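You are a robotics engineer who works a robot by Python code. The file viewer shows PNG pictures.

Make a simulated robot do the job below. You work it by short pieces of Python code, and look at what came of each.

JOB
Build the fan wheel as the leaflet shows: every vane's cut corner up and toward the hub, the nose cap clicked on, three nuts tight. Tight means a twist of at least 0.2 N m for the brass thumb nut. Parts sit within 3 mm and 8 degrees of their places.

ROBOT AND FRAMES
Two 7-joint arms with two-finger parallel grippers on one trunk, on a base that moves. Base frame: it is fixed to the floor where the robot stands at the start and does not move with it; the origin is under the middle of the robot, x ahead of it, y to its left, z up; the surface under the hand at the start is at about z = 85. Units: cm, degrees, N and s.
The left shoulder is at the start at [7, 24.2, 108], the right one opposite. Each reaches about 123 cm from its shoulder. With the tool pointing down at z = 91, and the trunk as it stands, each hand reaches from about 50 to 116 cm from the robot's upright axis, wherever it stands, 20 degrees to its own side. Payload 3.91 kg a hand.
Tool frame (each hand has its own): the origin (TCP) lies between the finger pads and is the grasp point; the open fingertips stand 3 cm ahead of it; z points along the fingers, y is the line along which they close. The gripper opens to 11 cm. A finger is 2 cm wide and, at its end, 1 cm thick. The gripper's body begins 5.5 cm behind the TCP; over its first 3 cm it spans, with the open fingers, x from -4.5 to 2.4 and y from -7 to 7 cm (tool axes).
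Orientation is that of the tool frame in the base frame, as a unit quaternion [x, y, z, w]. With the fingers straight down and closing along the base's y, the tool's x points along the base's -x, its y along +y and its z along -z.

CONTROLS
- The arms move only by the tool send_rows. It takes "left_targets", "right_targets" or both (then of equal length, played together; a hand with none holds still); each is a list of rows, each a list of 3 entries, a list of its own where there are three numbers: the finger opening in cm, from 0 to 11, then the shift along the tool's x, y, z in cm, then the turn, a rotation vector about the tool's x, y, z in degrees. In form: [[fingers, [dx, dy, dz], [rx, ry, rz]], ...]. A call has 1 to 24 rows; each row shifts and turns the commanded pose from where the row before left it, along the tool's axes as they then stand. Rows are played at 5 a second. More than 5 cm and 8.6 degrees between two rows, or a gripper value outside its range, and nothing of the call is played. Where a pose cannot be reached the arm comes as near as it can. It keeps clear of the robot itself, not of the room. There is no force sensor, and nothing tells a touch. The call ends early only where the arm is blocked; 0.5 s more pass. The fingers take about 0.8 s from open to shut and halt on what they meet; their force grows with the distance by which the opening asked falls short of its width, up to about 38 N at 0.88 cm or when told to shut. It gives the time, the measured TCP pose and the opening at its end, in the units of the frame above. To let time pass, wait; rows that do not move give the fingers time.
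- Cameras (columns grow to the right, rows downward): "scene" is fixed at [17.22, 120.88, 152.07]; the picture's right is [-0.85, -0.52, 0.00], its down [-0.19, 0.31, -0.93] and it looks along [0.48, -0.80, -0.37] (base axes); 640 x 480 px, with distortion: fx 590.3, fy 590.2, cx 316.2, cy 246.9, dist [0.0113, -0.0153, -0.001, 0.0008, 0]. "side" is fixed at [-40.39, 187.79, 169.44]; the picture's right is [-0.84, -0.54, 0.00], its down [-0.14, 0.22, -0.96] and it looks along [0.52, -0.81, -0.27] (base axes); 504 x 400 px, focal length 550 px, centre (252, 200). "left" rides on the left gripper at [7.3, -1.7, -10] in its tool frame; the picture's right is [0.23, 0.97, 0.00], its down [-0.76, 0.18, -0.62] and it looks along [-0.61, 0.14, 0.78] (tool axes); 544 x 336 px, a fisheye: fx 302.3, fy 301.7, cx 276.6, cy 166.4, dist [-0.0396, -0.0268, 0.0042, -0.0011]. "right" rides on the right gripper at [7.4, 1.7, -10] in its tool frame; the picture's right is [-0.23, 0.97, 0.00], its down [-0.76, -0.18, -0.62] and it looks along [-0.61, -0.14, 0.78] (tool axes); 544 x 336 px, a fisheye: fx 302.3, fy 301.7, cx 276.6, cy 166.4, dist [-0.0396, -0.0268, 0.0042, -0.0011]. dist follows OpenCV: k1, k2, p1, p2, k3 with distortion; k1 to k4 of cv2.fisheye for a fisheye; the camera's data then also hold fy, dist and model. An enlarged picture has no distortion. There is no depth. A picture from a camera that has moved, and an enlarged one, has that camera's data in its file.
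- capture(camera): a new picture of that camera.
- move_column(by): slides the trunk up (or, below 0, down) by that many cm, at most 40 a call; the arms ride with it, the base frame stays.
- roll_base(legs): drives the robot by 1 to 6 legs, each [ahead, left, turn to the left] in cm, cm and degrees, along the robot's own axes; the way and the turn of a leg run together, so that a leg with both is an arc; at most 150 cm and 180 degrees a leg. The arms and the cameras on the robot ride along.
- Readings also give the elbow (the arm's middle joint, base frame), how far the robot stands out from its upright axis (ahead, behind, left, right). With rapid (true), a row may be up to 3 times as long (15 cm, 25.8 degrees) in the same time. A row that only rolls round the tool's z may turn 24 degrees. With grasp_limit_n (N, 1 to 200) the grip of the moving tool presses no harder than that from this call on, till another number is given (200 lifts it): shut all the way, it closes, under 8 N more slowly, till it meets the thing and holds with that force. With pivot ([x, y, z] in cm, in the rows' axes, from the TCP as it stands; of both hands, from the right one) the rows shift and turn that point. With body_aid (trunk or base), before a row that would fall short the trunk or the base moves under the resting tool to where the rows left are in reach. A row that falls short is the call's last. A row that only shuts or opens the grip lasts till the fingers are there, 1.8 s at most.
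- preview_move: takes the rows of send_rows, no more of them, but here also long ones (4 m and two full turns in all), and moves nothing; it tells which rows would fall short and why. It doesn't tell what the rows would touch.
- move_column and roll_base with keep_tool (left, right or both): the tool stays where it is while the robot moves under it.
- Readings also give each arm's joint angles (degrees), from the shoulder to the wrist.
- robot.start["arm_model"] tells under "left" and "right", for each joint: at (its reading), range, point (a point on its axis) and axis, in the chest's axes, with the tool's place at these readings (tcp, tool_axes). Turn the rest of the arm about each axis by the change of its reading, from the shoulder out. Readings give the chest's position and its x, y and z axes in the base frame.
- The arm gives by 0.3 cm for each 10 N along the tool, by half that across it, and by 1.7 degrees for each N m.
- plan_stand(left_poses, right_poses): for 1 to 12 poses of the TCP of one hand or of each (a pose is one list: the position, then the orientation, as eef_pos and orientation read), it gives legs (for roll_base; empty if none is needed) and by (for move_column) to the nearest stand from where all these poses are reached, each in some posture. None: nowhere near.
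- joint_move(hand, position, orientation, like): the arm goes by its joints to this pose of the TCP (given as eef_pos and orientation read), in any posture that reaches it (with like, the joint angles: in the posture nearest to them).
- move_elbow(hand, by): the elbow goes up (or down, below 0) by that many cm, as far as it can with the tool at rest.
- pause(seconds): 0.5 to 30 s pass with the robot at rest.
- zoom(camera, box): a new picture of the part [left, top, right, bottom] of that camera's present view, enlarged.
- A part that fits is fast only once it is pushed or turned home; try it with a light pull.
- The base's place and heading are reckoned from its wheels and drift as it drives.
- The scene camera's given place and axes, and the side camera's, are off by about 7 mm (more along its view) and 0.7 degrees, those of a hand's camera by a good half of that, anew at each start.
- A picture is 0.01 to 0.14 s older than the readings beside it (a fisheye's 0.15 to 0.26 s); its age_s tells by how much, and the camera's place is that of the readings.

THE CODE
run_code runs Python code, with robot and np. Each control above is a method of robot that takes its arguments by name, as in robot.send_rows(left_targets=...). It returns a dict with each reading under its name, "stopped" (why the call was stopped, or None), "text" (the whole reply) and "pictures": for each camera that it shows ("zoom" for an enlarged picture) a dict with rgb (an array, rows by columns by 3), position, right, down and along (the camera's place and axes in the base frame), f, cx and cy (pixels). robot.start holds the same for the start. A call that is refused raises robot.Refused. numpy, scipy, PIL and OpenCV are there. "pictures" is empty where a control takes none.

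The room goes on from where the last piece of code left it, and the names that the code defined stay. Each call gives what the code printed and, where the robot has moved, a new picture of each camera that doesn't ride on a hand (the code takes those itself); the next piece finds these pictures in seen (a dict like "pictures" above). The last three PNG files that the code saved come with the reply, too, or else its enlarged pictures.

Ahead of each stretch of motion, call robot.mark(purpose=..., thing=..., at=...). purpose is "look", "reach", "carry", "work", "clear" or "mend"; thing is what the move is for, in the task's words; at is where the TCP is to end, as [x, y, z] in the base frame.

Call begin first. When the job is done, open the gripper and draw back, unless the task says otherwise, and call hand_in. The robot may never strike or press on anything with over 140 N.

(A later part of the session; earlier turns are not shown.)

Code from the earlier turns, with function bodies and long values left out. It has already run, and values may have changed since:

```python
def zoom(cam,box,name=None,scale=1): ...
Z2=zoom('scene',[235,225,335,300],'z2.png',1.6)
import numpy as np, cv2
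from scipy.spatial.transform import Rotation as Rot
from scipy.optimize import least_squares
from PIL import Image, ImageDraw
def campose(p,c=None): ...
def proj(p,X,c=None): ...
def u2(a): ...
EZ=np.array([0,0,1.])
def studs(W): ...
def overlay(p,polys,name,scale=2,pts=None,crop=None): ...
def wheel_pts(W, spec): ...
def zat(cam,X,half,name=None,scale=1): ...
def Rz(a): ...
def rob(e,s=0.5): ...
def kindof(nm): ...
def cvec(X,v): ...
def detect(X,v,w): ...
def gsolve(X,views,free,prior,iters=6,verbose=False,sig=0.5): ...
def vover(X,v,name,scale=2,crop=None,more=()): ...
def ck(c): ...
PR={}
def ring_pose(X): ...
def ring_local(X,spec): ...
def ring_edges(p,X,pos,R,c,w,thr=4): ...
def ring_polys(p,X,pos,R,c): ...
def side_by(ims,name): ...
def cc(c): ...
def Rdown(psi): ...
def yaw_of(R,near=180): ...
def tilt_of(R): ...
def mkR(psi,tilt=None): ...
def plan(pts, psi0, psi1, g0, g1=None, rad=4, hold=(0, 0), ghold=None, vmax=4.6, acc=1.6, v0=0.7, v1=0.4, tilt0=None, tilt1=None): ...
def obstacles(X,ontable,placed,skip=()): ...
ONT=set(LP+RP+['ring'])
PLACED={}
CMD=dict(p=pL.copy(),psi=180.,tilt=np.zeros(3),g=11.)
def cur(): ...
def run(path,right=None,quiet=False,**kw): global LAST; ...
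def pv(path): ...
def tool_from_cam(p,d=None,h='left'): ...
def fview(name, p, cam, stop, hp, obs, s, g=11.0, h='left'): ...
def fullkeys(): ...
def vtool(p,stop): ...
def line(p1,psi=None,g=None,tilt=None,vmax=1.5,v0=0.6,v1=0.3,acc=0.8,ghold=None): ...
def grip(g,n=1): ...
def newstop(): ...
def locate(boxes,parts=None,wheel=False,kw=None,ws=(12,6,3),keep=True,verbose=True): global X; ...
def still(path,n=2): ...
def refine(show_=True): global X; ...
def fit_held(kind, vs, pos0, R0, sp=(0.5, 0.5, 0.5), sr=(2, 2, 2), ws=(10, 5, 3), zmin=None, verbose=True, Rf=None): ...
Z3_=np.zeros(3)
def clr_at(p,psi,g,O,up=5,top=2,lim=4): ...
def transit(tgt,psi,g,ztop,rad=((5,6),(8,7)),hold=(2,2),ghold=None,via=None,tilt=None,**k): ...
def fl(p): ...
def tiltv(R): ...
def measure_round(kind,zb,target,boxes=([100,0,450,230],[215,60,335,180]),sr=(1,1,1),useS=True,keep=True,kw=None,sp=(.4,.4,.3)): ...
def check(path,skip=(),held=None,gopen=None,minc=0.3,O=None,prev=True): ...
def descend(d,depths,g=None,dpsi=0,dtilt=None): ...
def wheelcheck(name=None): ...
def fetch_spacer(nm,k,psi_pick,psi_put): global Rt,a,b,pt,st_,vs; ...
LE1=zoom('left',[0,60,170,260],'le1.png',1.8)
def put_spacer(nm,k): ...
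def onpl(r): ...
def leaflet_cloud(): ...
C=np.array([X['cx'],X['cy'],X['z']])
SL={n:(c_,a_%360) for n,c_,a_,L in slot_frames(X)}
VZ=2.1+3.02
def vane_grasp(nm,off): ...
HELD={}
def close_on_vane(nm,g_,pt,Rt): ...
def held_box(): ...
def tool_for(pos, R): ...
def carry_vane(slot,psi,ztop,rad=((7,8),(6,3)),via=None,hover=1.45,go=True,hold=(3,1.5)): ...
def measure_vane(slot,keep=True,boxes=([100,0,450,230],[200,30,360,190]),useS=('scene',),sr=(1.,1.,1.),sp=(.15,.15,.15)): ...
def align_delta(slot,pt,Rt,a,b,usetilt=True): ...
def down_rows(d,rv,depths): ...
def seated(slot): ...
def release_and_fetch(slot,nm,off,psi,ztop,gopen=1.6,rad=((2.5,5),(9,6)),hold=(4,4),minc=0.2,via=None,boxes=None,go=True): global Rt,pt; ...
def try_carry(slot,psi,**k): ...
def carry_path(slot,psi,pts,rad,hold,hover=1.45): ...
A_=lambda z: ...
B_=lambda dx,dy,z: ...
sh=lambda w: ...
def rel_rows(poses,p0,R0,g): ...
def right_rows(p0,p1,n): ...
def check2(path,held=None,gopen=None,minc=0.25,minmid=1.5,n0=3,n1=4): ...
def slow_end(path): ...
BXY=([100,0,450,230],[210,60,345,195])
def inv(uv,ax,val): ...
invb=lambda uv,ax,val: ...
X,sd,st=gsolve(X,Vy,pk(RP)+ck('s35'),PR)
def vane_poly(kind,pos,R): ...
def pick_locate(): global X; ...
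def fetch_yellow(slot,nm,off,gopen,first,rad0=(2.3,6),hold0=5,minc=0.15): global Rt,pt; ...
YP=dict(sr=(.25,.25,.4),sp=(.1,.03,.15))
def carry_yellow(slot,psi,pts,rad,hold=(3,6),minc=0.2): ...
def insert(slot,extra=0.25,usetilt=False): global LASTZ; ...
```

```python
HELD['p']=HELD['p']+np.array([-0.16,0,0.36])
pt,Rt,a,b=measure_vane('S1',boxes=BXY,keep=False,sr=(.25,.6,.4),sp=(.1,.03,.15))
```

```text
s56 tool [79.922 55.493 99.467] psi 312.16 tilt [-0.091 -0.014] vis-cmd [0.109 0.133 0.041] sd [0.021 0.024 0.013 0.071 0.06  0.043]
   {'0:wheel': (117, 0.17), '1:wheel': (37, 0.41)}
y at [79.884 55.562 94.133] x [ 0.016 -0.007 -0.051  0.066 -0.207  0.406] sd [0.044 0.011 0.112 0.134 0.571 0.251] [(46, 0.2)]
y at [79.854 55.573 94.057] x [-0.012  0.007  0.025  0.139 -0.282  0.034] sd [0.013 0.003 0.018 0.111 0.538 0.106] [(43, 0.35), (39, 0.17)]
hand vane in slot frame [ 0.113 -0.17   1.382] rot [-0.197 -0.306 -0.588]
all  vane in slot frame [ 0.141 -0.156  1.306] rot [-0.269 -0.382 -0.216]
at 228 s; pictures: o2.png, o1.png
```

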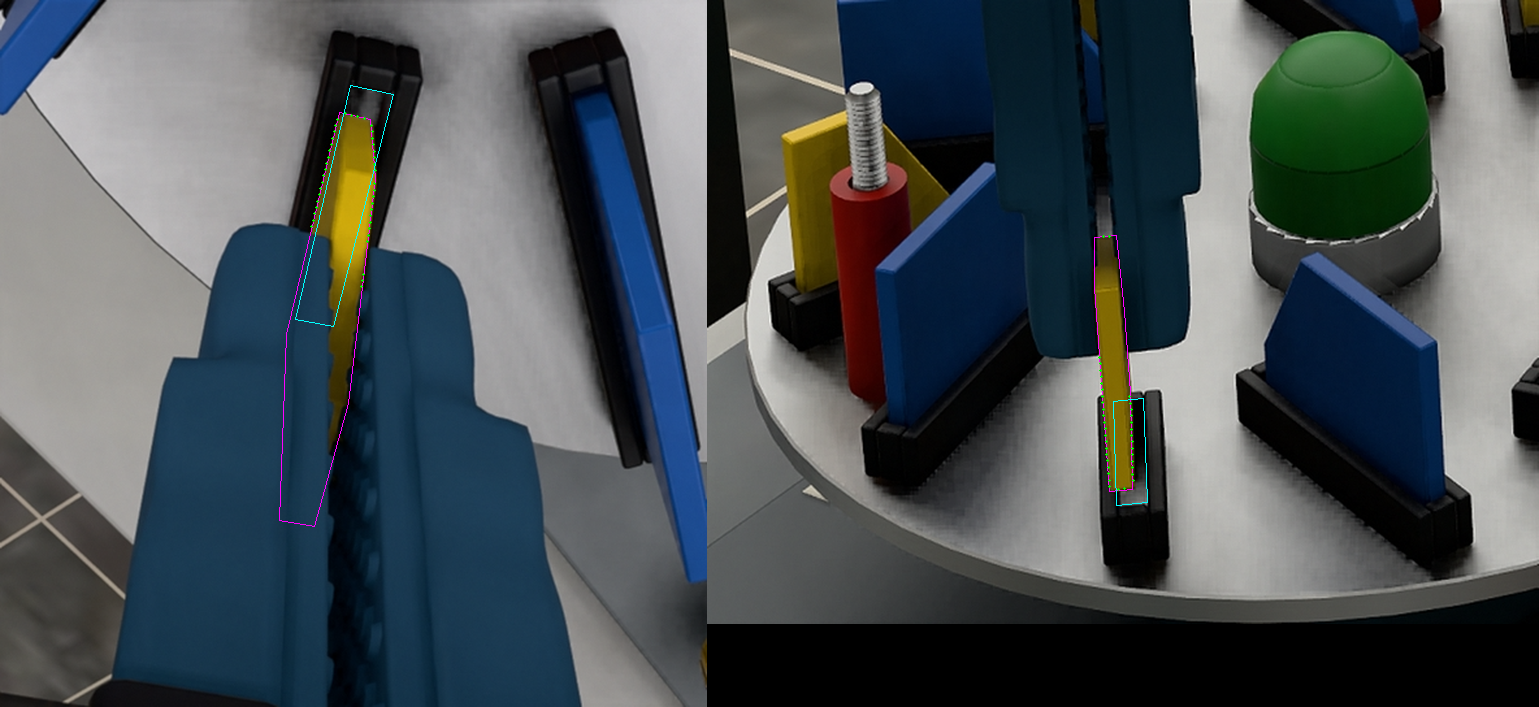

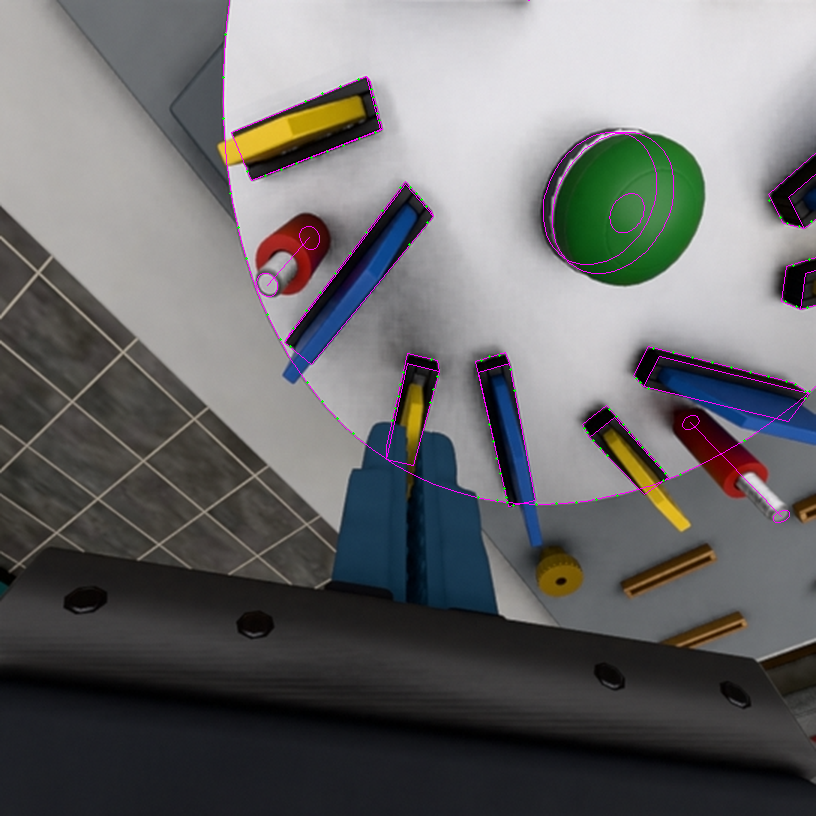

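```python
z0=pt[2]-CMD['p'][2]
d,rv,h=align_delta('S1',pt,Rt,a,b,False)
r=run(still(down_rows(d,rv,[0.0,0.05,0.18,0.38,0.65,1.0,h,h+0.25])))
p2,R2,vs=locate([[100,0,450,230]],parts=[],wheel=True,kw=dict(hub=False,usestud=()),keep=False)
c_,a_=SL['S1'];LASTZ=p2[2]-CMD['p'][2]-z0;print(Rz(a_).T@(p2+R2@HELD['p']-c_),'arm gave',LASTZ)
zat('scene',c_+2*EZ,45,'w.png',1.3);
```

```text
t 230.1 pos [79.8  55.16 99.23] psi 312.61 tilt [ 0.059 -0.151] g 0.29 | meas-cmd [0.008 0.009 1.361] q [121.4, 62.4, -122.6, 89.1, 104.0, -85.9, 154.8] stopped None
s57 tool [79.794 55.146 99.182] psi 312.70 tilt [-0.02  -0.096] vis-cmd [ 0.002 -0.005  1.313] sd [0.024 0.025 0.017 0.073 0.065 0.049]
   {'0:wheel': (120, 0.16)}
[-0.03   0.163  1.022] arm gave 1.2719883741953453
at 230 s; pictures: scene, side, w.png
```

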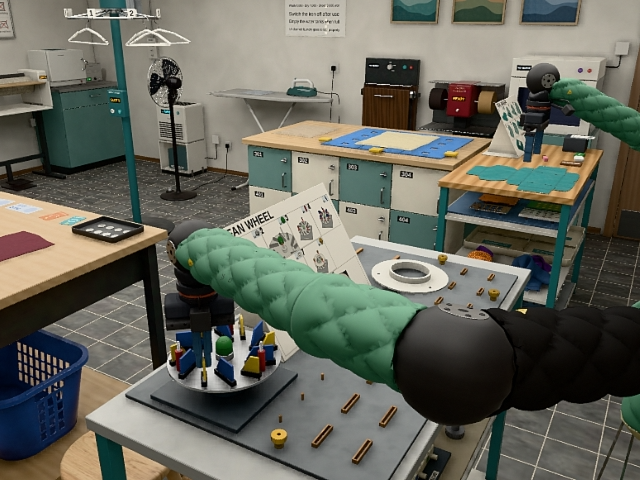

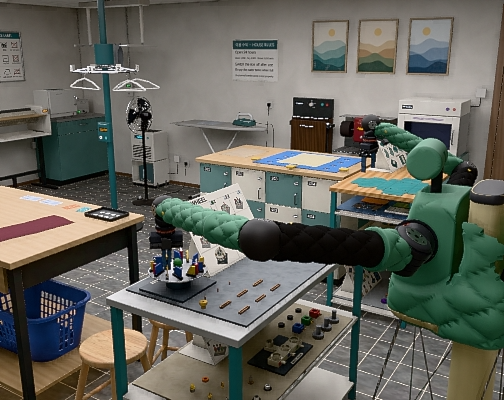

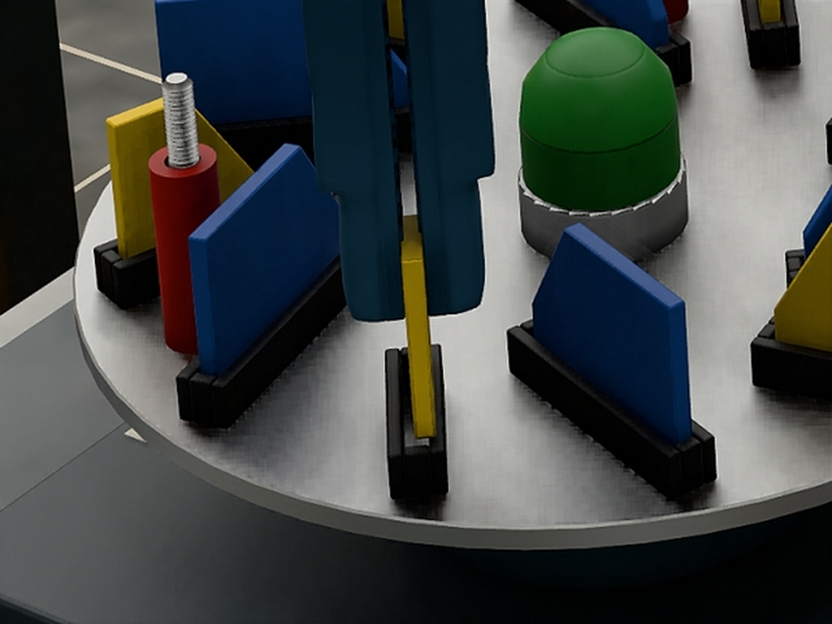

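```python
robot.mark(purpose='mend',thing='yellow vane',at=fl(c_+VZ*EZ))
p0,a0,t0,g0=cur();dl=-0.13*u2(a_+90)+0.02*u2(a_)
r=run(still([(p0+z*EZ+f*dl,a0,t0,g0) for z,f in((0.6,0),(1.15,0),(1.5,0.4),(1.55,1))],4))
pt,Rt,a,b=measure_vane('S1',boxes=BXY,keep=False,sr=(.4,.8,.4),sp=(.1,.03,.15))
```

```text
t 231.8 pos [79.8  55.33 99.49] psi 312.61 tilt [-0.046 -0.105] g 0.29 | meas-cmd [-0.075  0.077  0.071] q [121.6, 62.7, -122.1, 89.3, 103.9, -86.5, 154.8] stopped None
s58 tool [79.912 55.315 99.442] psi 312.67 tilt [-0.066 -0.048] vis-cmd [0.037 0.062 0.023] sd [0.022 0.024 0.013 0.071 0.06  0.042]
   {'0:wheel': (121, 0.14), '1:wheel': (33, 0.3)}
y at [79.851 55.395 94.051] x [ 0.005 -0.002 -0.018 -0.116 -0.242  0.206] sd [0.045 0.011 0.115 0.158 0.729 0.25 ] [(45, 0.18)]
y at [79.84  55.397 94.024] x [-0.004  0.004  0.008 -0.1   -0.233  0.006] sd [0.015 0.003 0.02  0.115 0.677 0.105] [(45, 0.19), (46, 0.3)]
hand vane in slot frame [ 0.011 -0.034  1.3  ] rot [-0.192 -0.62   0.086]
all  vane in slot frame [ 0.02  -0.027  1.274] rot [-0.207 -0.612  0.286]
at 232 s; pictures: scene, side, o2.png, o1.png
```

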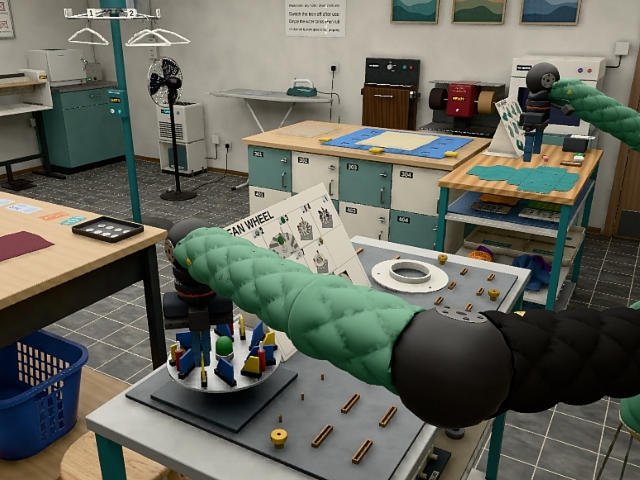

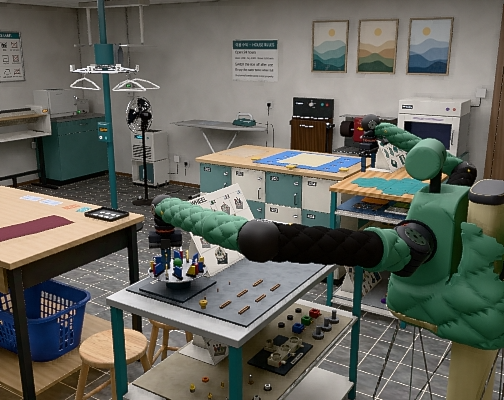

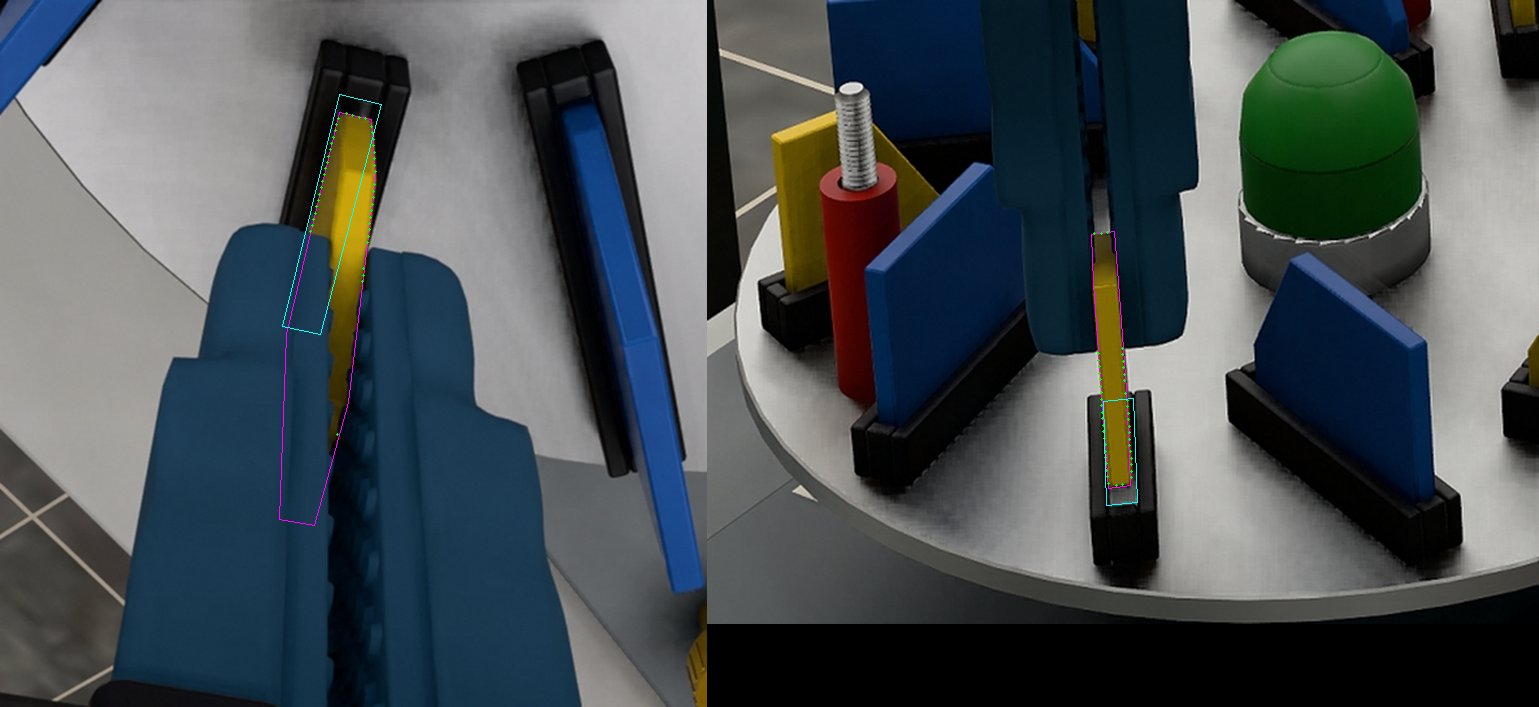

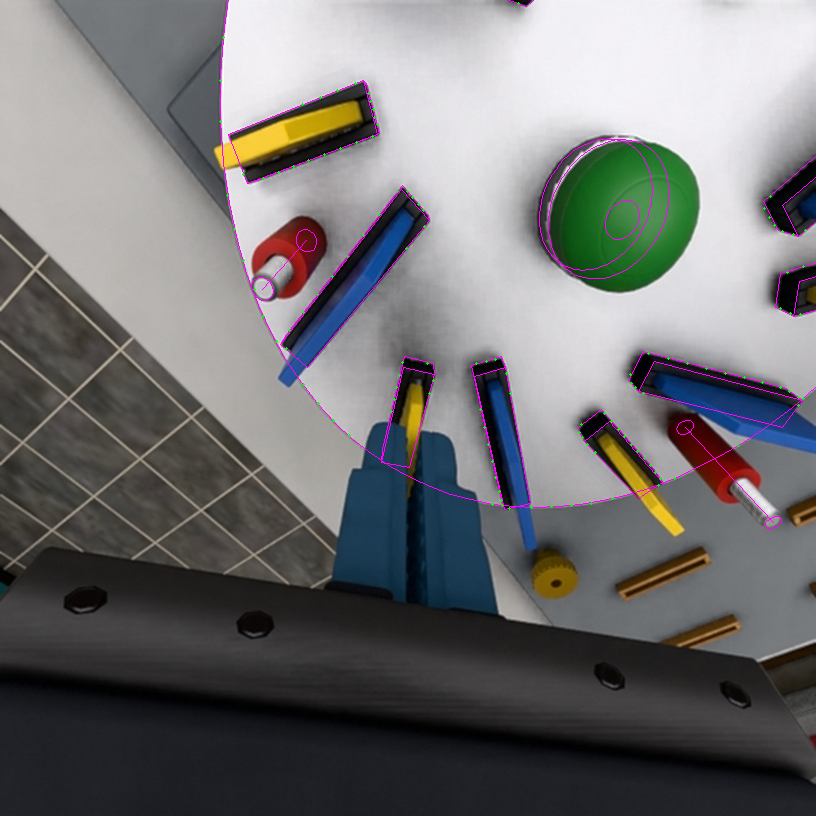

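```python
z0=pt[2]-CMD['p'][2]
d,rv,h=align_delta('S1',pt,Rt,a,b,False)
r=run(still(down_rows(Z3_,Z3_,[0.15,0.38,0.65,1.0,h,h+0.25])))
p2,R2,vs=locate([[100,0,450,230]],parts=[],wheel=True,kw=dict(hub=False,usestud=()),keep=False)
LASTZ=p2[2]-CMD['p'][2]-z0;print(Rz(a_).T@(p2+R2@HELD['p']-c_),'arm gave',LASTZ)
zat('scene',c_+2*EZ,45,'w.png',1.3);
```

```text
t 233.5 pos [79.81 55.32 98.15] psi 312.61 tilt [ 0.059 -0.151] g 0.29 | meas-cmd [-0.065  0.067  0.255] q [120.6, 62.9, -122.0, 89.5, 103.3, -85.5, 155.0] stopped None
s59 tool [79.875 55.322 98.215] psi 312.70 tilt [-0.    -0.218] vis-cmd [-0.001  0.069  0.319] sd [0.023 0.025 0.017 0.074 0.065 0.05 ]
   {'0:wheel': (107, 0.18)}
[ 0.044 -0.021  0.046] arm gave 0.2960414176665722
at 234 s; pictures: scene, side, w.png
```

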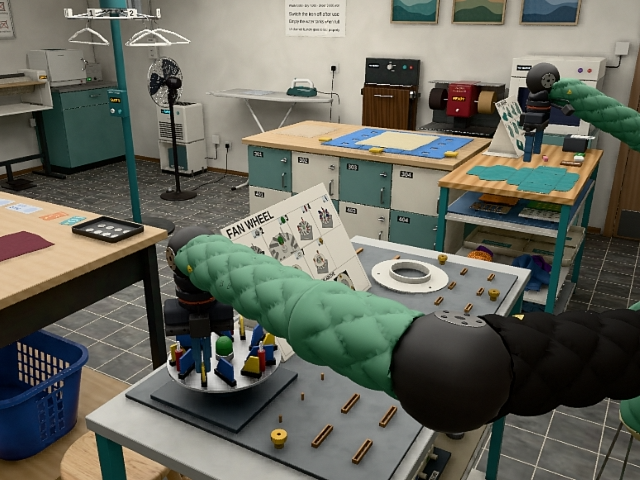

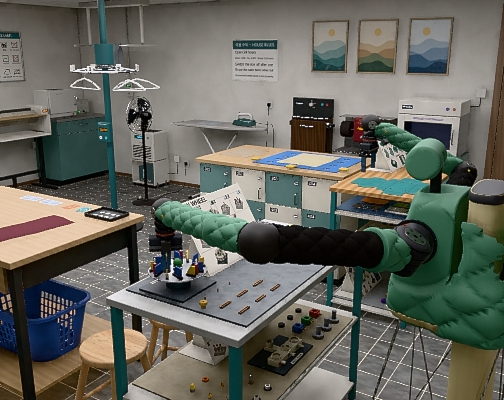

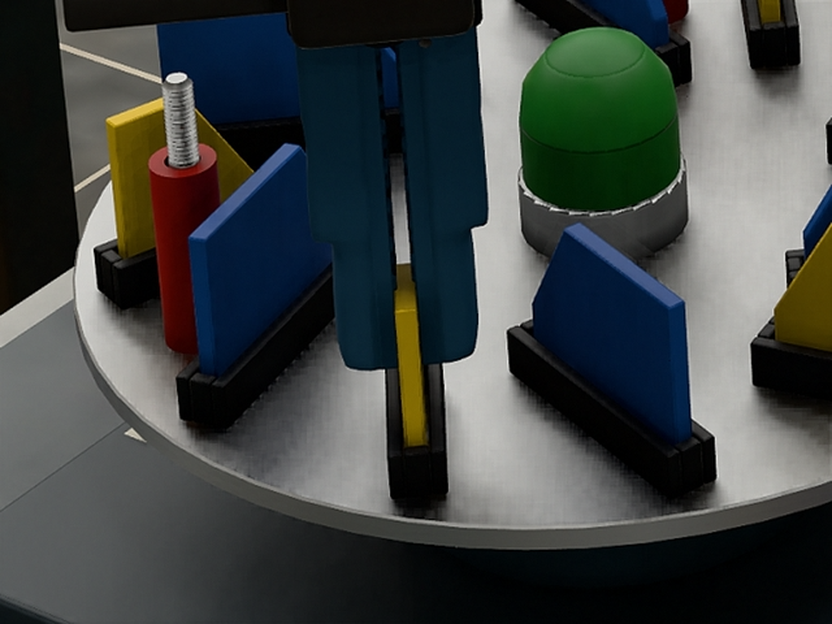

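```python
def crop(p,box,s,sc,rot=0):
    im=Image.fromarray(p['rgb']).crop([int(v/s) for v in box]);return im.resize((int(im.width*sc),int(im.height*sc)),Image.LANCZOS).rotate(rot)
side_by([crop(Z2,(530,380,750,680),1.6,4.5),crop(LE1,(40,60,340,290),1.8,4.2,180)],'o1.png')
```

```text
at 234 s; pictures: o1.png
```

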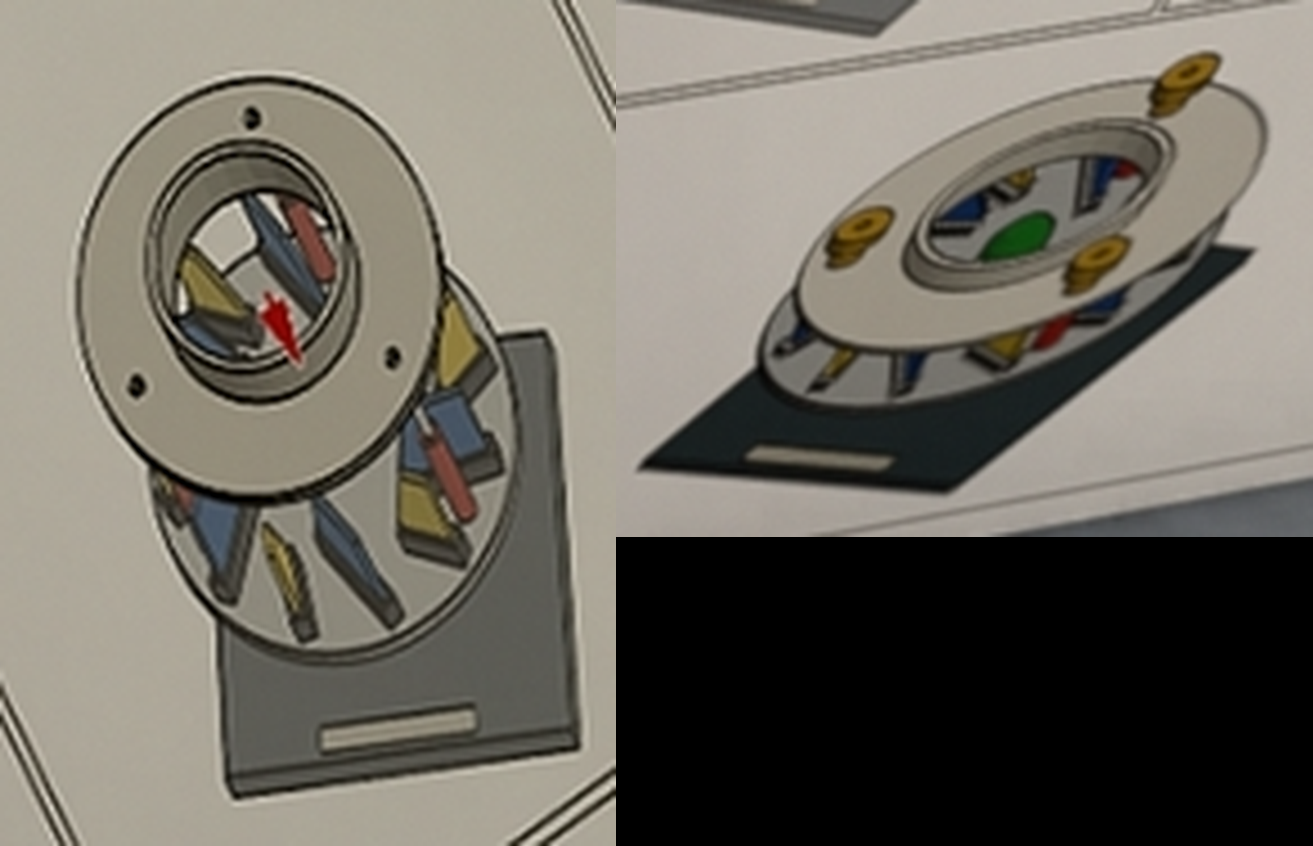

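```python
robot.mark(purpose='clear',thing='yellow vane',at=fl(CMD['p']+[0,0,5]))
p0,a0,t0,g0=cur();run([(p0+0.22*EZ,a0,t0,0.),(p0+0.22*EZ,a0,t0,1.3)],quiet=True);PLACED['y6']=SL['S1']
PHI=120.4
def ring_grasp(pos,R,h):
    # tool pose on the collar, fingertips h above the flange
    loc=PHI-X['rg.a'];return pos+R@(5.425*u2(loc)+(h+3.02)*EZ),R@Rdown(loc+90)
gp,gR=ring_grasp(*ring_pose(X),0.5);psi=yaw_of(gR,210);tl=tilt_of(gR);print(gp,psi,tl)
OFF=np.array([0,0.06,0.02]);OFFP=np.array([-0.05,0.05,-0.1]);T=gp-OFFP
p0,a0,t0,g0=cur()
path=plan([p0,np.array([p0[0],p0[1],105.]),T+[-2,3,12],T+gR@[0,0,-3],T],a0,psi,g0,2.8,rad=[(3,7),(14,4),(4,2)],hold=(5,5),ghold=(8,4),tilt0=t0,tilt1=tl)
check2(path,minc=0.2,n0=5,n1=3)
robot.mark(purpose='reach',thing='ring',at=fl(gp))
r=run(still(path,3));print(r['left_elbow'])
RB=[[60,0,490,240],[0,0,260,240],[284,0,544,240]]
def ring_in_hand(pos0,R0,views,ws=(12,6,3,3),sr=2,sp=.5,verbose=True):
    x=np.zeros(6)
    pose=lambda x:(pos0+x[:3],Rot.from_rotvec(x[3:],degrees=True).as_matrix()@R0)
    for w in ws:
        E=[ring_edges(v['p'],X,*pose(x),cvec(X,v),w) for v in views];sg=max(.5,w/5)
        def res(x,raw=False):
            pos,R=pose(x);e=[((proj(v['p'],ring_local(X,s)@R.T+pos,cvec(X,v))-Q)*N).sum(1) if len(s) else np.zeros(0) for v,(s,N,Q) in zip(views,E)]
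            return e if raw else np.concatenate([rob(k,sg) for k in e]+[x[:3]/sp,x[3:]/sr])
        s=least_squares(res,x,x_scale=[.1]*3+[1]*3,max_nfev=30);x=s.x
    pos,R=pose(x);sd=np.sqrt(np.diag(np.linalg.inv(s.jac.T@s.jac)))
    if verbose: print('ring',pos,'x',x,'sd',sd,[(len(e),int((E_[0][:,0]>2).sum()),round(float(np.median(np.abs(e))),2)) for e,E_ in zip(res(x,True),E)])
    return pos,R,[overlay(v['p'],ring_polys(v['p'],X,pos,R,cvec(X,v)),None,1.4,E_[2]) for v,E_ in zip(views,E)]
s=newstop();vs=[dict(name='%s_%d'%(s,i),p=zoom('left',b_),cam='left',stop=s) for i,b_ in enumerate(RB)]
pt,Rt=vtool(vs[0]['p'],s)
ra,rR,ims=ring_in_hand(*ring_pose(X),vs);side_by(ims[:1],'o1.png');side_by(ims[1:],'o2.png')
gp,gR=ring_grasp(ra,rR,0.15);print('grasp error in tool',Rt.T@(gp-pt),Rot.from_matrix(Rt.T@gR).as_rotvec(degrees=True))
```

```text
[ 69.032 -14.333  90.018] 210.42340615373337 [ 0.058 -2.511 -0.023]
23 rows; clearance [('put_y6', (0.44, 'tip-', 0)), ('ring', (0.61, 'tip+', 22)), ('put_b2', (0.98, 'tip+', 0)), ('slotS1', (1.85, 'tip-', 0))]
   mid []
t 240.6 pos [ 69.06 -14.39  90.09] psi 210.65 tilt [ 0.224 -2.553] g 2.76 | meas-cmd [-0.022 -0.007 -0.028] q [107.7, 13.4, -108.3, 101.6, 101.6, -72.9, 114.8] stopped None
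[58.22, 33.51, 123.19]
ring [ 71.921 -18.996  86.457] x [-0.007  0.013 -0.16   0.028 -0.04  -0.055] sd [0.004 0.004 0.009 0.076 0.071 0.066] [(146, 28, 0.16), (153, 28, 0.19), (75, 14, 0.1)]
grasp error in tool [-0.013  0.122  0.519] [0.17  0.108 0.218]
at 241 s; pictures: scene, side, o1.png, o2.png
```

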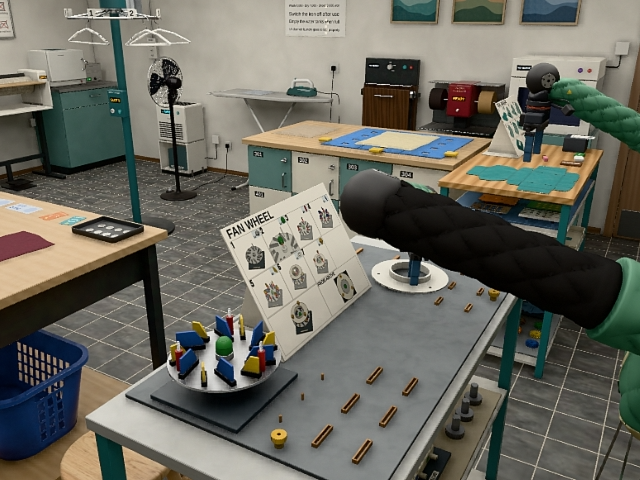

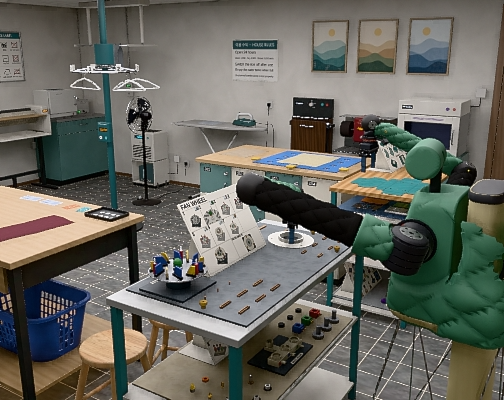

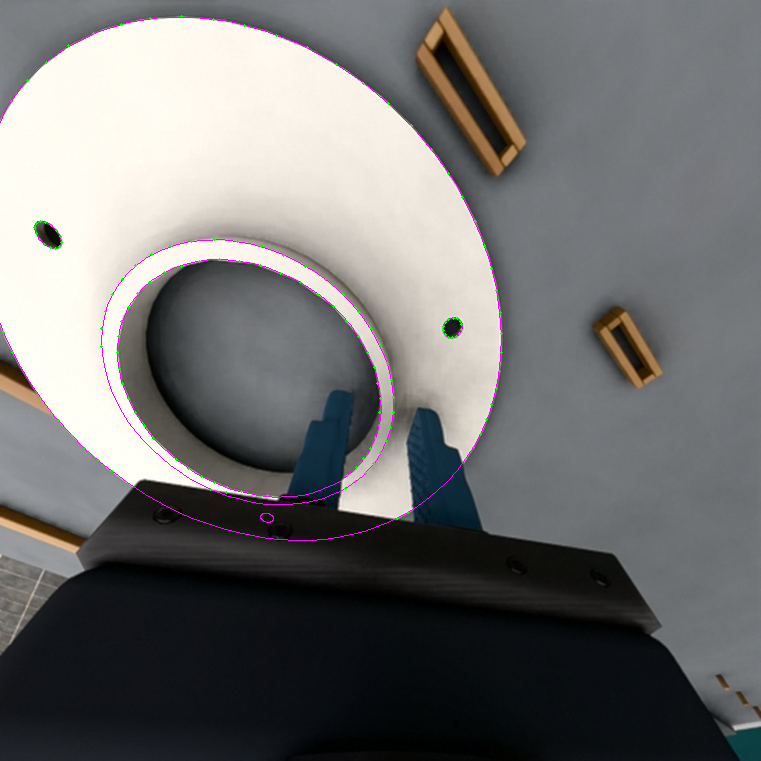

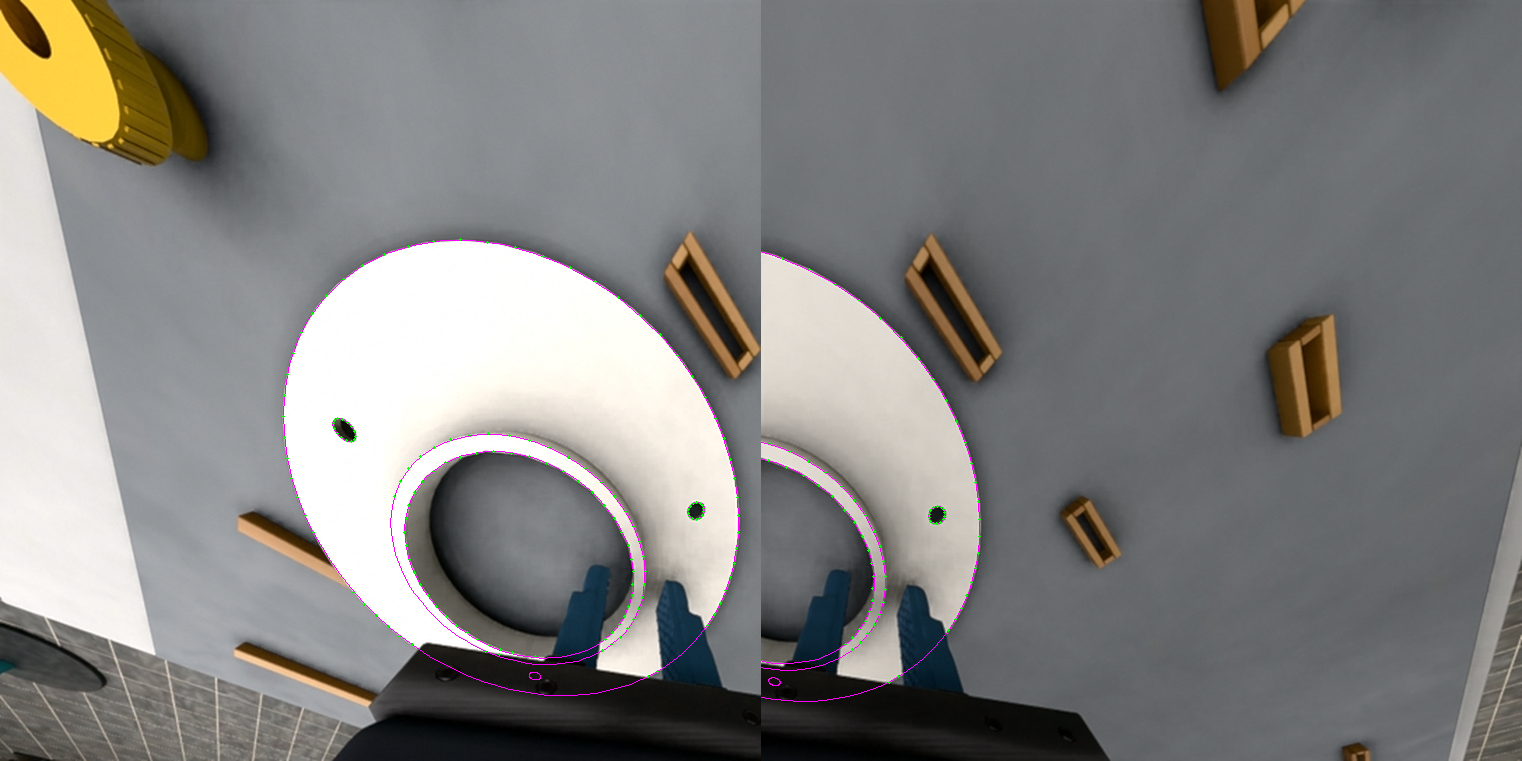

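```python
Wz=wheelcheck('w.png');cS=cc('scene')
polys=[]
for nm,(pos_,a_) in PLACED.items():
    k=kindof(nm)
    if k in'by' and k: polys+=[proj(Wz,q,cS) for q in vane_poly(k,pos_+0.05*EZ,Rz(a_))[:2]]
overlay(Wz,polys,'w.png',2)
d=Rt@np.array([0,0.07,0.5]);p0,a0,t0,g0=cur()
r=run([(p0+0.6*d,a0,t0,2.0),(p0+d,a0,t0,1.5),(p0+d,a0,t0,1.5),(p0+d,a0,t0,0.),(p0+d,a0,t0,0.),(p0+d,a0,t0,0.)])
assert 0.3<r['left_grip_width']<0.9
RH=dict(p=Rt.T@(ra-pt-d),R=Rt.T@rR)
ONT.discard('ring')
robot.mark(purpose='carry',thing='ring',at=fl(C+5.4*u2(150)+7.6*EZ))
p0,a0,t0,g0=cur()
r=run(still([(p0+z*EZ,a0,t0*f,0.) for z,f in((0.2,1),(0.7,1),(1.5,.85),(2.5,.55),(3.4,.2),(3.9,0))]))
def measure_ring_hand():
    s=newstop();vs=[dict(name='%s_%d'%(s,i),p=zoom('left',b_),cam='left',stop=s) for i,b_ in enumerate(RB)]
    pt,Rt=vtool(vs[0]['p'],s)
    ra,rR,ims=ring_in_hand(pt+Rt@RH['p'],Rt@RH['R'],vs,ws=(20,12,6,3,3),sr=4);side_by(ims[:2],'o1.png')
    p,R=Rt.T@(ra-pt),Rt.T@rR
    print('ring in tool',p,'was',RH['p'],'turned in hand',Rot.from_matrix(R@RH['R'].T).as_rotvec(degrees=True),'ring tilt in the room',tiltv(rR))
    RH.update(p=p,R=R)
measure_ring_hand()
```

```text
wheel shift [np.float64(-0.0), np.float64(0.005), np.float64(0.012)] {'w:wheel': (151, 0.28)}
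t 242.4 pos [ 69.07 -14.48  89.63] psi 210.51 tilt [ 0.221 -2.552] g 0.49 | meas-cmd [ 0.001 -0.16   0.013] q [107.5, 13.3, -108.4, 101.7, 101.3, -72.8, 114.9] stopped None
t 244.2 pos [ 69.21 -14.36  93.54] psi 210.49 tilt [0.332 0.09 ] g 0.48 | meas-cmd [ 0.141 -0.04   0.023] q [109.0, 13.9, -106.2, 100.3, 106.2, -76.0, 112.3] stopped None
ring [ 72.09  -18.887  90.236] x [ 0.104  0.032 -0.002  0.063  0.042  1.44 ] sd [0.004 0.004 0.009 0.075 0.064 0.062] [(130, 28, 0.11), (137, 28, 0.1), (63, 14, 0.08)]
ring in tool [-0.092 -5.408  3.175] was [ 0.014 -5.382  3.173] turned in hand [-0.078  0.012 -1.44 ] ring tilt in the room [0.196 0.138]
at 244 s; pictures: scene, side, w.png, o1.png
```

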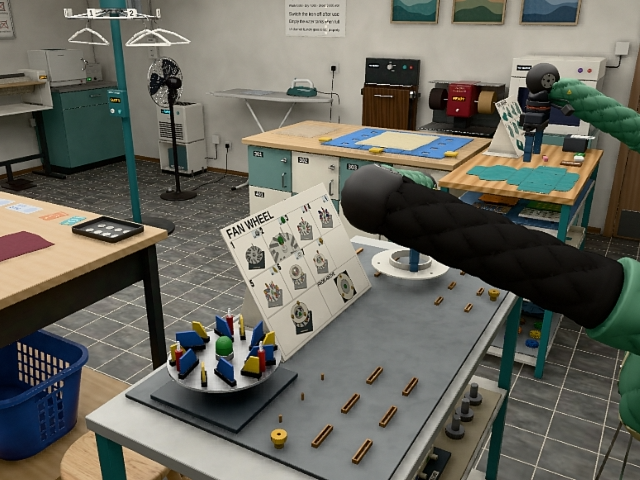

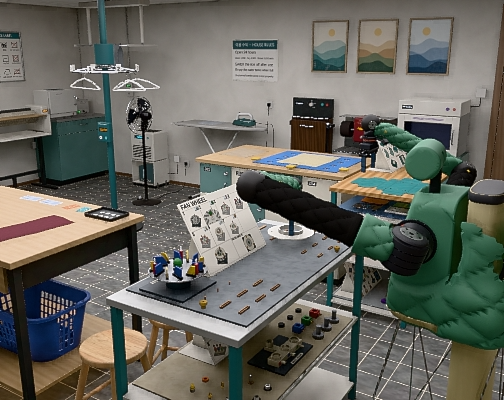

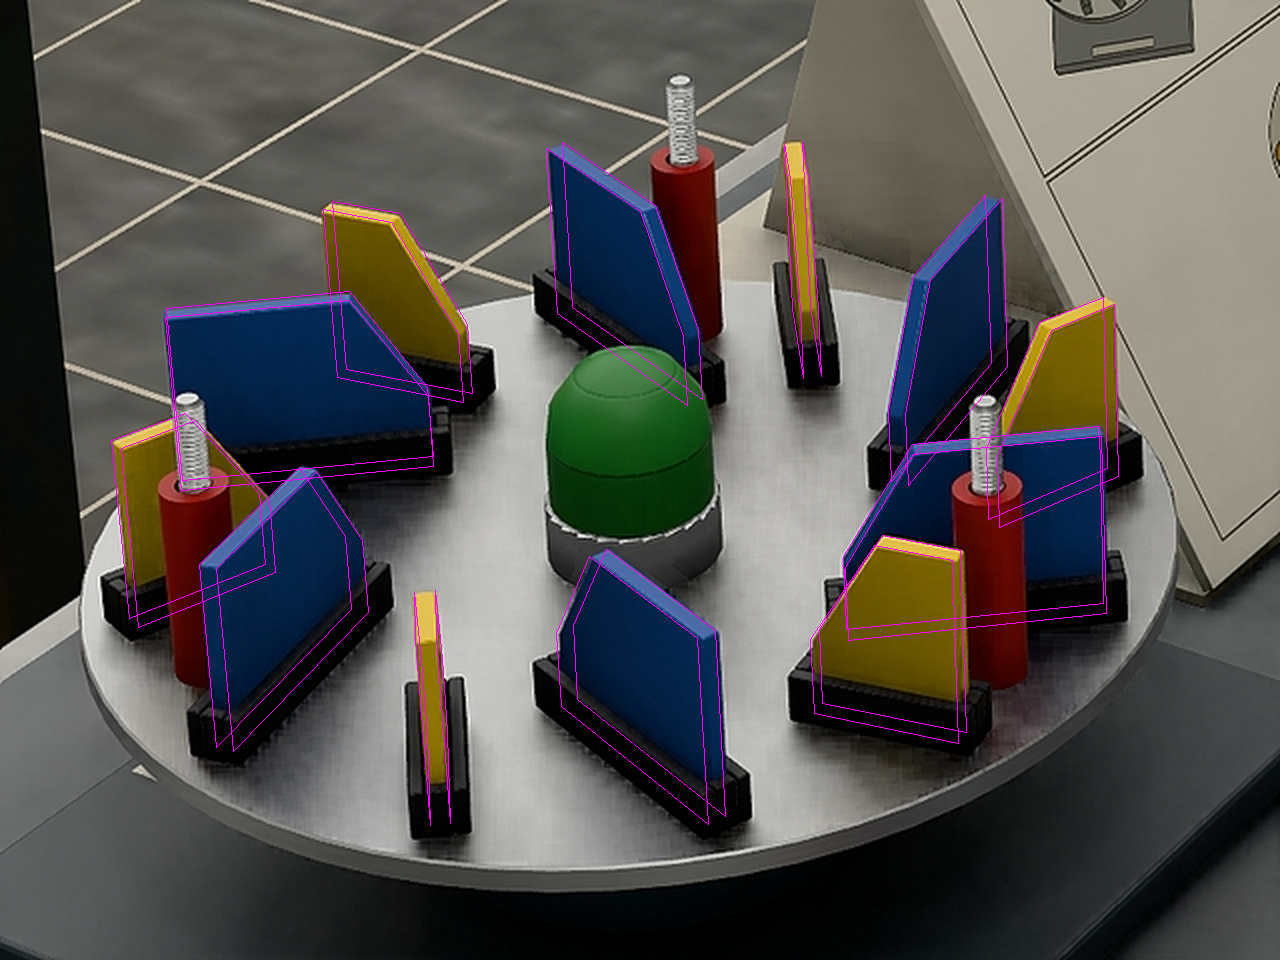

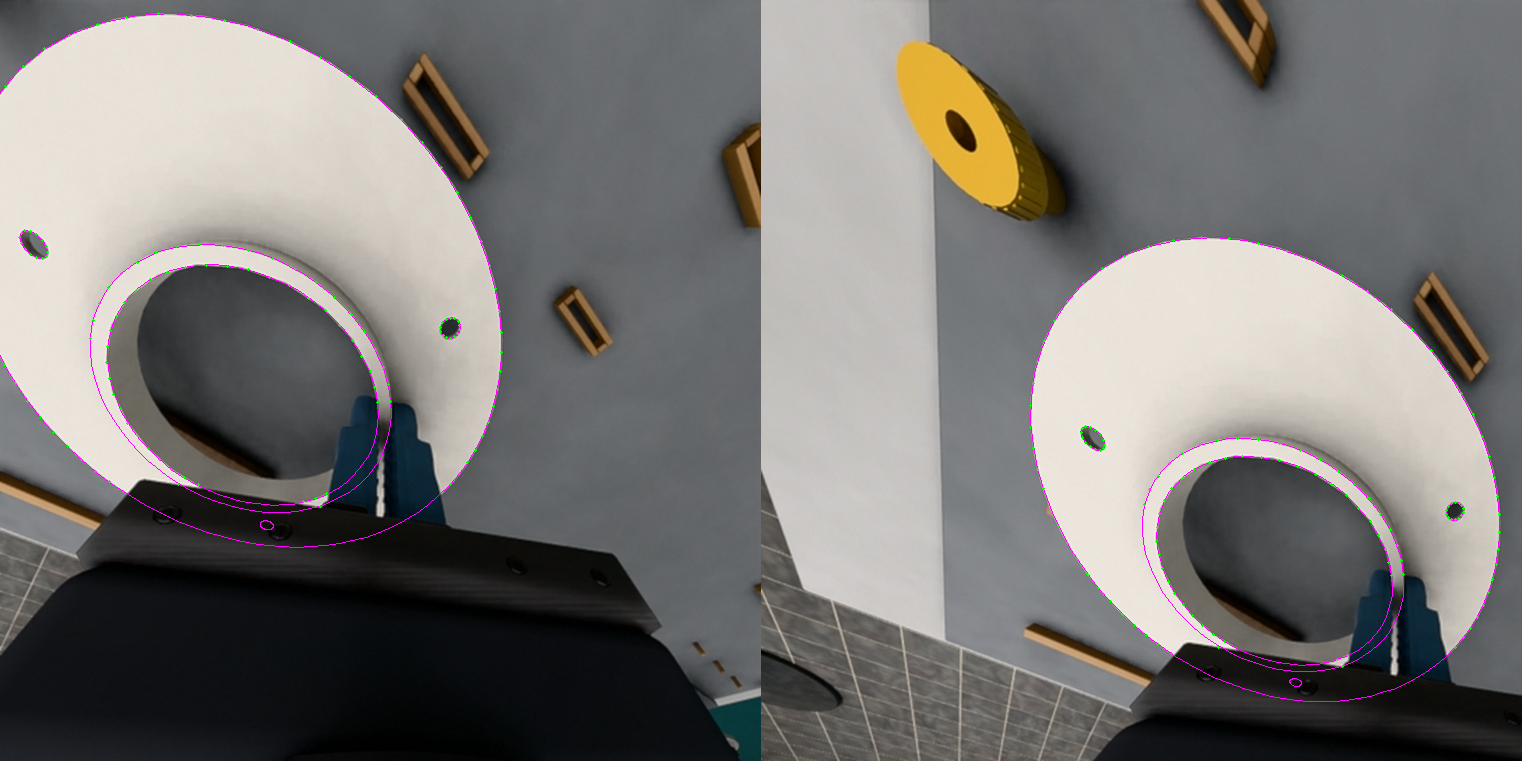

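```python
RA=X['th']+X['dP']+120
def ring_clear(start,path,O):
    best={};prev=start
    for i,c in enumerate(path):
        for t in(0.5,1):
            p,psi,tl,g=[a_+(b_-a_)*t for a_,b_ in zip(prev,c)];R=mkR(psi,tl);pos=p+OFF+R@RH['p'];Rr=R@RH['R']
            for n,P in O.items():
                Q=(P-pos)@Rr;rr=np.hypot(Q[:,0],Q[:,1]);dd=np.hypot(np.maximum(np.maximum(rr-10.4,5.16-rr),0),np.maximum(np.maximum(Q[:,2]-1.6*(rr<5.8),-0.4-Q[:,2]),0)).min()
                if dd<best.get(n,(4,))[0]: best[n]=(round(float(dd),2),i)
        prev=c
    return sorted(best.items(),key=lambda kv:kv[1][0])[:6]
OFF=np.array([0.0,0.05,0.0])
Rt_=Rz(RA)@RH['R'].T;T=C+7.25*EZ-Rt_@RH['p']-OFF+0*EZ;T[2]=99.6+RH['p'][2];psi=yaw_of(Rt_,240);print(T,psi,tilt_of(Rt_))
p0,a0,t0,g0=cur()
path=plan([p0,np.array([65,-12,105.]),np.array([64,40,106.]),T+[0,0,3],T],a0,psi,0.,rad=[(7,12),(14,8),(5,2)],hold=(0,3),tilt0=t0,tilt1=Z3_,acc=1.1,v0=1.0)
path=slow_end(path)
check(path,gopen=.5);print(ring_clear(cur(),path,obstacles(X,ONT,PLACED)),ring_clear(path[2],path[3:-4],obstacles(X,ONT,PLACED)))
```

```text
[ 77.14   50.022 102.775] 238.77989957811474 [0.15 0.02 0.  ]
23 rows; clearance []
[('stud0', (0.48, 22)), ('stud1', (0.5, 22)), ('stud2', (0.52, 22)), ('put_sp1', (2.44, 22)), ('leaflet', (2.46, 18)), ('put_sp2', (2.46, 22))] [('leaflet', (2.46, 15)), ('stud0', (3.31, 15)), ('stud1', (3.33, 15)), ('stud2', (3.35, 15))]
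at 244 s; pictures: scene, side
```

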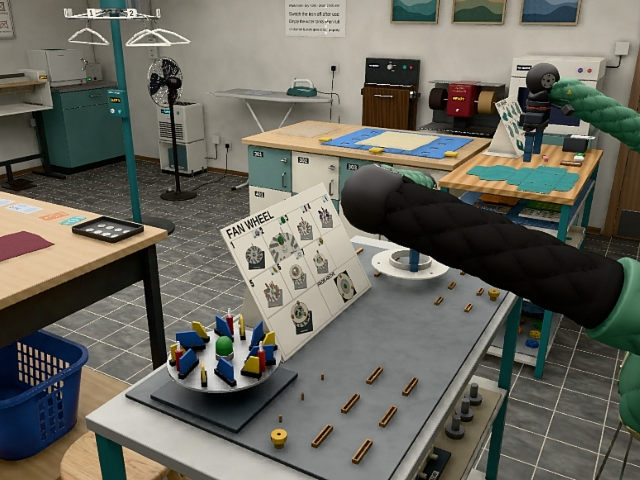

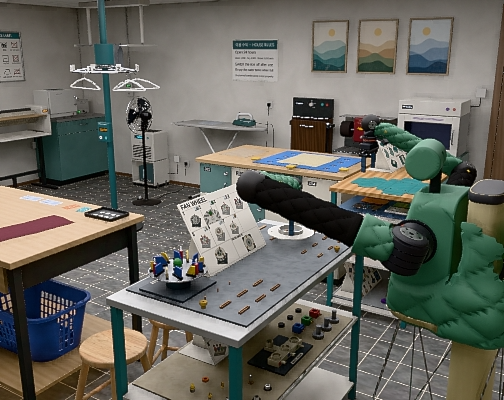

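```python
r=run(still(path,4));print(r['left_elbow'])
def hidden_by_ring(o,P,pos,R,mg=0.15):
    ol=R.T@(o-pos);Pl=(P-pos)@R;h=np.zeros(len(P),bool)
    for z,r0,r1 in((0,5.1,10.45),(-0.4,5.1,10.45),(0.8,5.1,5.75),(1.6,5.1,5.75),(0.4,5.1,5.75),(1.2,5.1,5.75)):
        t=(z-ol[2])/(Pl[:,2]-ol[2]);Q=ol+t[:,None]*(Pl-ol);rr=np.hypot(Q[:,0],Q[:,1]);h|=(t>0)&(t<1)&(rr>r0-mg)&(rr<r1+mg)
    return h
def measure_ring(boxes=([60,0,490,240],[0,0,260,240],[100,30,300,210])):
    global X
    s=newstop();vs=[dict(name='%s_%d'%(s,i),p=zoom('left',b_),cam='left',stop=s,wheel=True,kw=dict(hub=False,usestud=())) for i,b_ in enumerate(boxes)]
    for w in(10,6,3,3):
        pt,Rt=vtool(vs[0]['p'],s)
        for v in vs:
            detect(X,v,w);sp_,N,Q=v['E'];k=~hidden_by_ring(campose(v['p'],cvec(X,v))[0],wheel_pts(X,sp_),pt+Rt@RH['p'],Rt@RH['R']);v['E']=(sp_[k],N[k],Q[k])
        X,sd,st=gsolve(X,vs,ck(s),PR,sig=max(.5,w/5))
    pt,Rt=vtool(vs[0]['p'],s);print('tool',pt,yaw_of(Rt,240),tilt_of(Rt),'vis-cmd',pt-CMD['p'],'sd',np.array([sd[k] for k in ck(s)]),st)
    ra,rR,ims=ring_in_hand(pt+Rt@RH['p'],Rt@RH['R'],vs,ws=(6,3,3))
    RH.update(p=Rt.T@(ra-pt),R=Rt.T@rR)
    vS=dict(p=zoom('scene',[155,280,295,400]),cam='scene')
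    rb,rRb,ims2=ring_in_hand(ra,rR,[vS],ws=(8,4,3),sp=np.array([.3,.3,.03]),sr=np.array([.1,.1,1]))
    for t,pp,RR_ in(('hand',ra,rR),('scene',rb,rRb)):
        hs=[pp+RR_@(8.5*u2(120*i)) for i in range(3)];S=studs(X)
        print(t,'centre',pp-C,'yaw',round((yaw_of(RR_,RA)-RA),2),'tilt',tiltv(RR_),'holes',[np.round((h_-S[(i+1)%3])[:2],3) for i,h_ in enumerate(hs)])
    side_by([vover(X,vs[2],None,1.4),ims[0]],'o1.png');ims2[0].save('o2.png')
    return pt,Rt,ra,rR,rb,rRb
pt,Rt,ra,rR,rb,rRb=measure_ring()
```

```text
t 250.0 pos [ 77.15  49.97 102.84] psi 238.57 tilt [0.256 0.012] g 0.48 | meas-cmd [ 0.01  -0.052  0.065] q [119.1, 63.9, -113.0, 95.7, 102.3, -91.9, 88.0] stopped None
[31.22, 71.2, 119.45]
tool [ 77.157  49.977 102.868] 238.64869698778114 [ 0.26  -0.018  0.   ] vis-cmd [ 0.017 -0.046  0.093] sd [0.037 0.037 0.032 0.075 0.072 0.072] {'s62_0:wheel': (22, 0.29), 's62_1:wheel': (21, 0.29), 's62_2:wheel': (42, 0.27)}
ring [81.817 47.257 99.67 ] x [-0.007  0.001 -0.012  0.098  0.129 -0.088] sd [0.004 0.003 0.008 0.063 0.063 0.067] [(125, 28, 0.12), (131, 28, 0.12), (36, 0, 0.49)]
ring [81.818 47.292 99.668] x [ 0.001  0.035 -0.002 -0.043  0.09   0.032] sd [0.028 0.032 0.023 0.047 0.044 0.126] [(154, 28, 0.1)]
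hand centre [ 0.005 -0.099  6.919] yaw -0.22 tilt [0.208 0.091] holes [array([ 0.005, -0.066]), array([-0.022, -0.116]), array([ 0.034, -0.115])]
scene centre [ 0.006 -0.064  6.917] yaw -0.19 tilt [0.165 0.181] holes [array([ 0.006, -0.037]), array([-0.018, -0.079]), array([ 0.031, -0.078])]
at 250 s; pictures: scene, side, o1.png, o2.png
```

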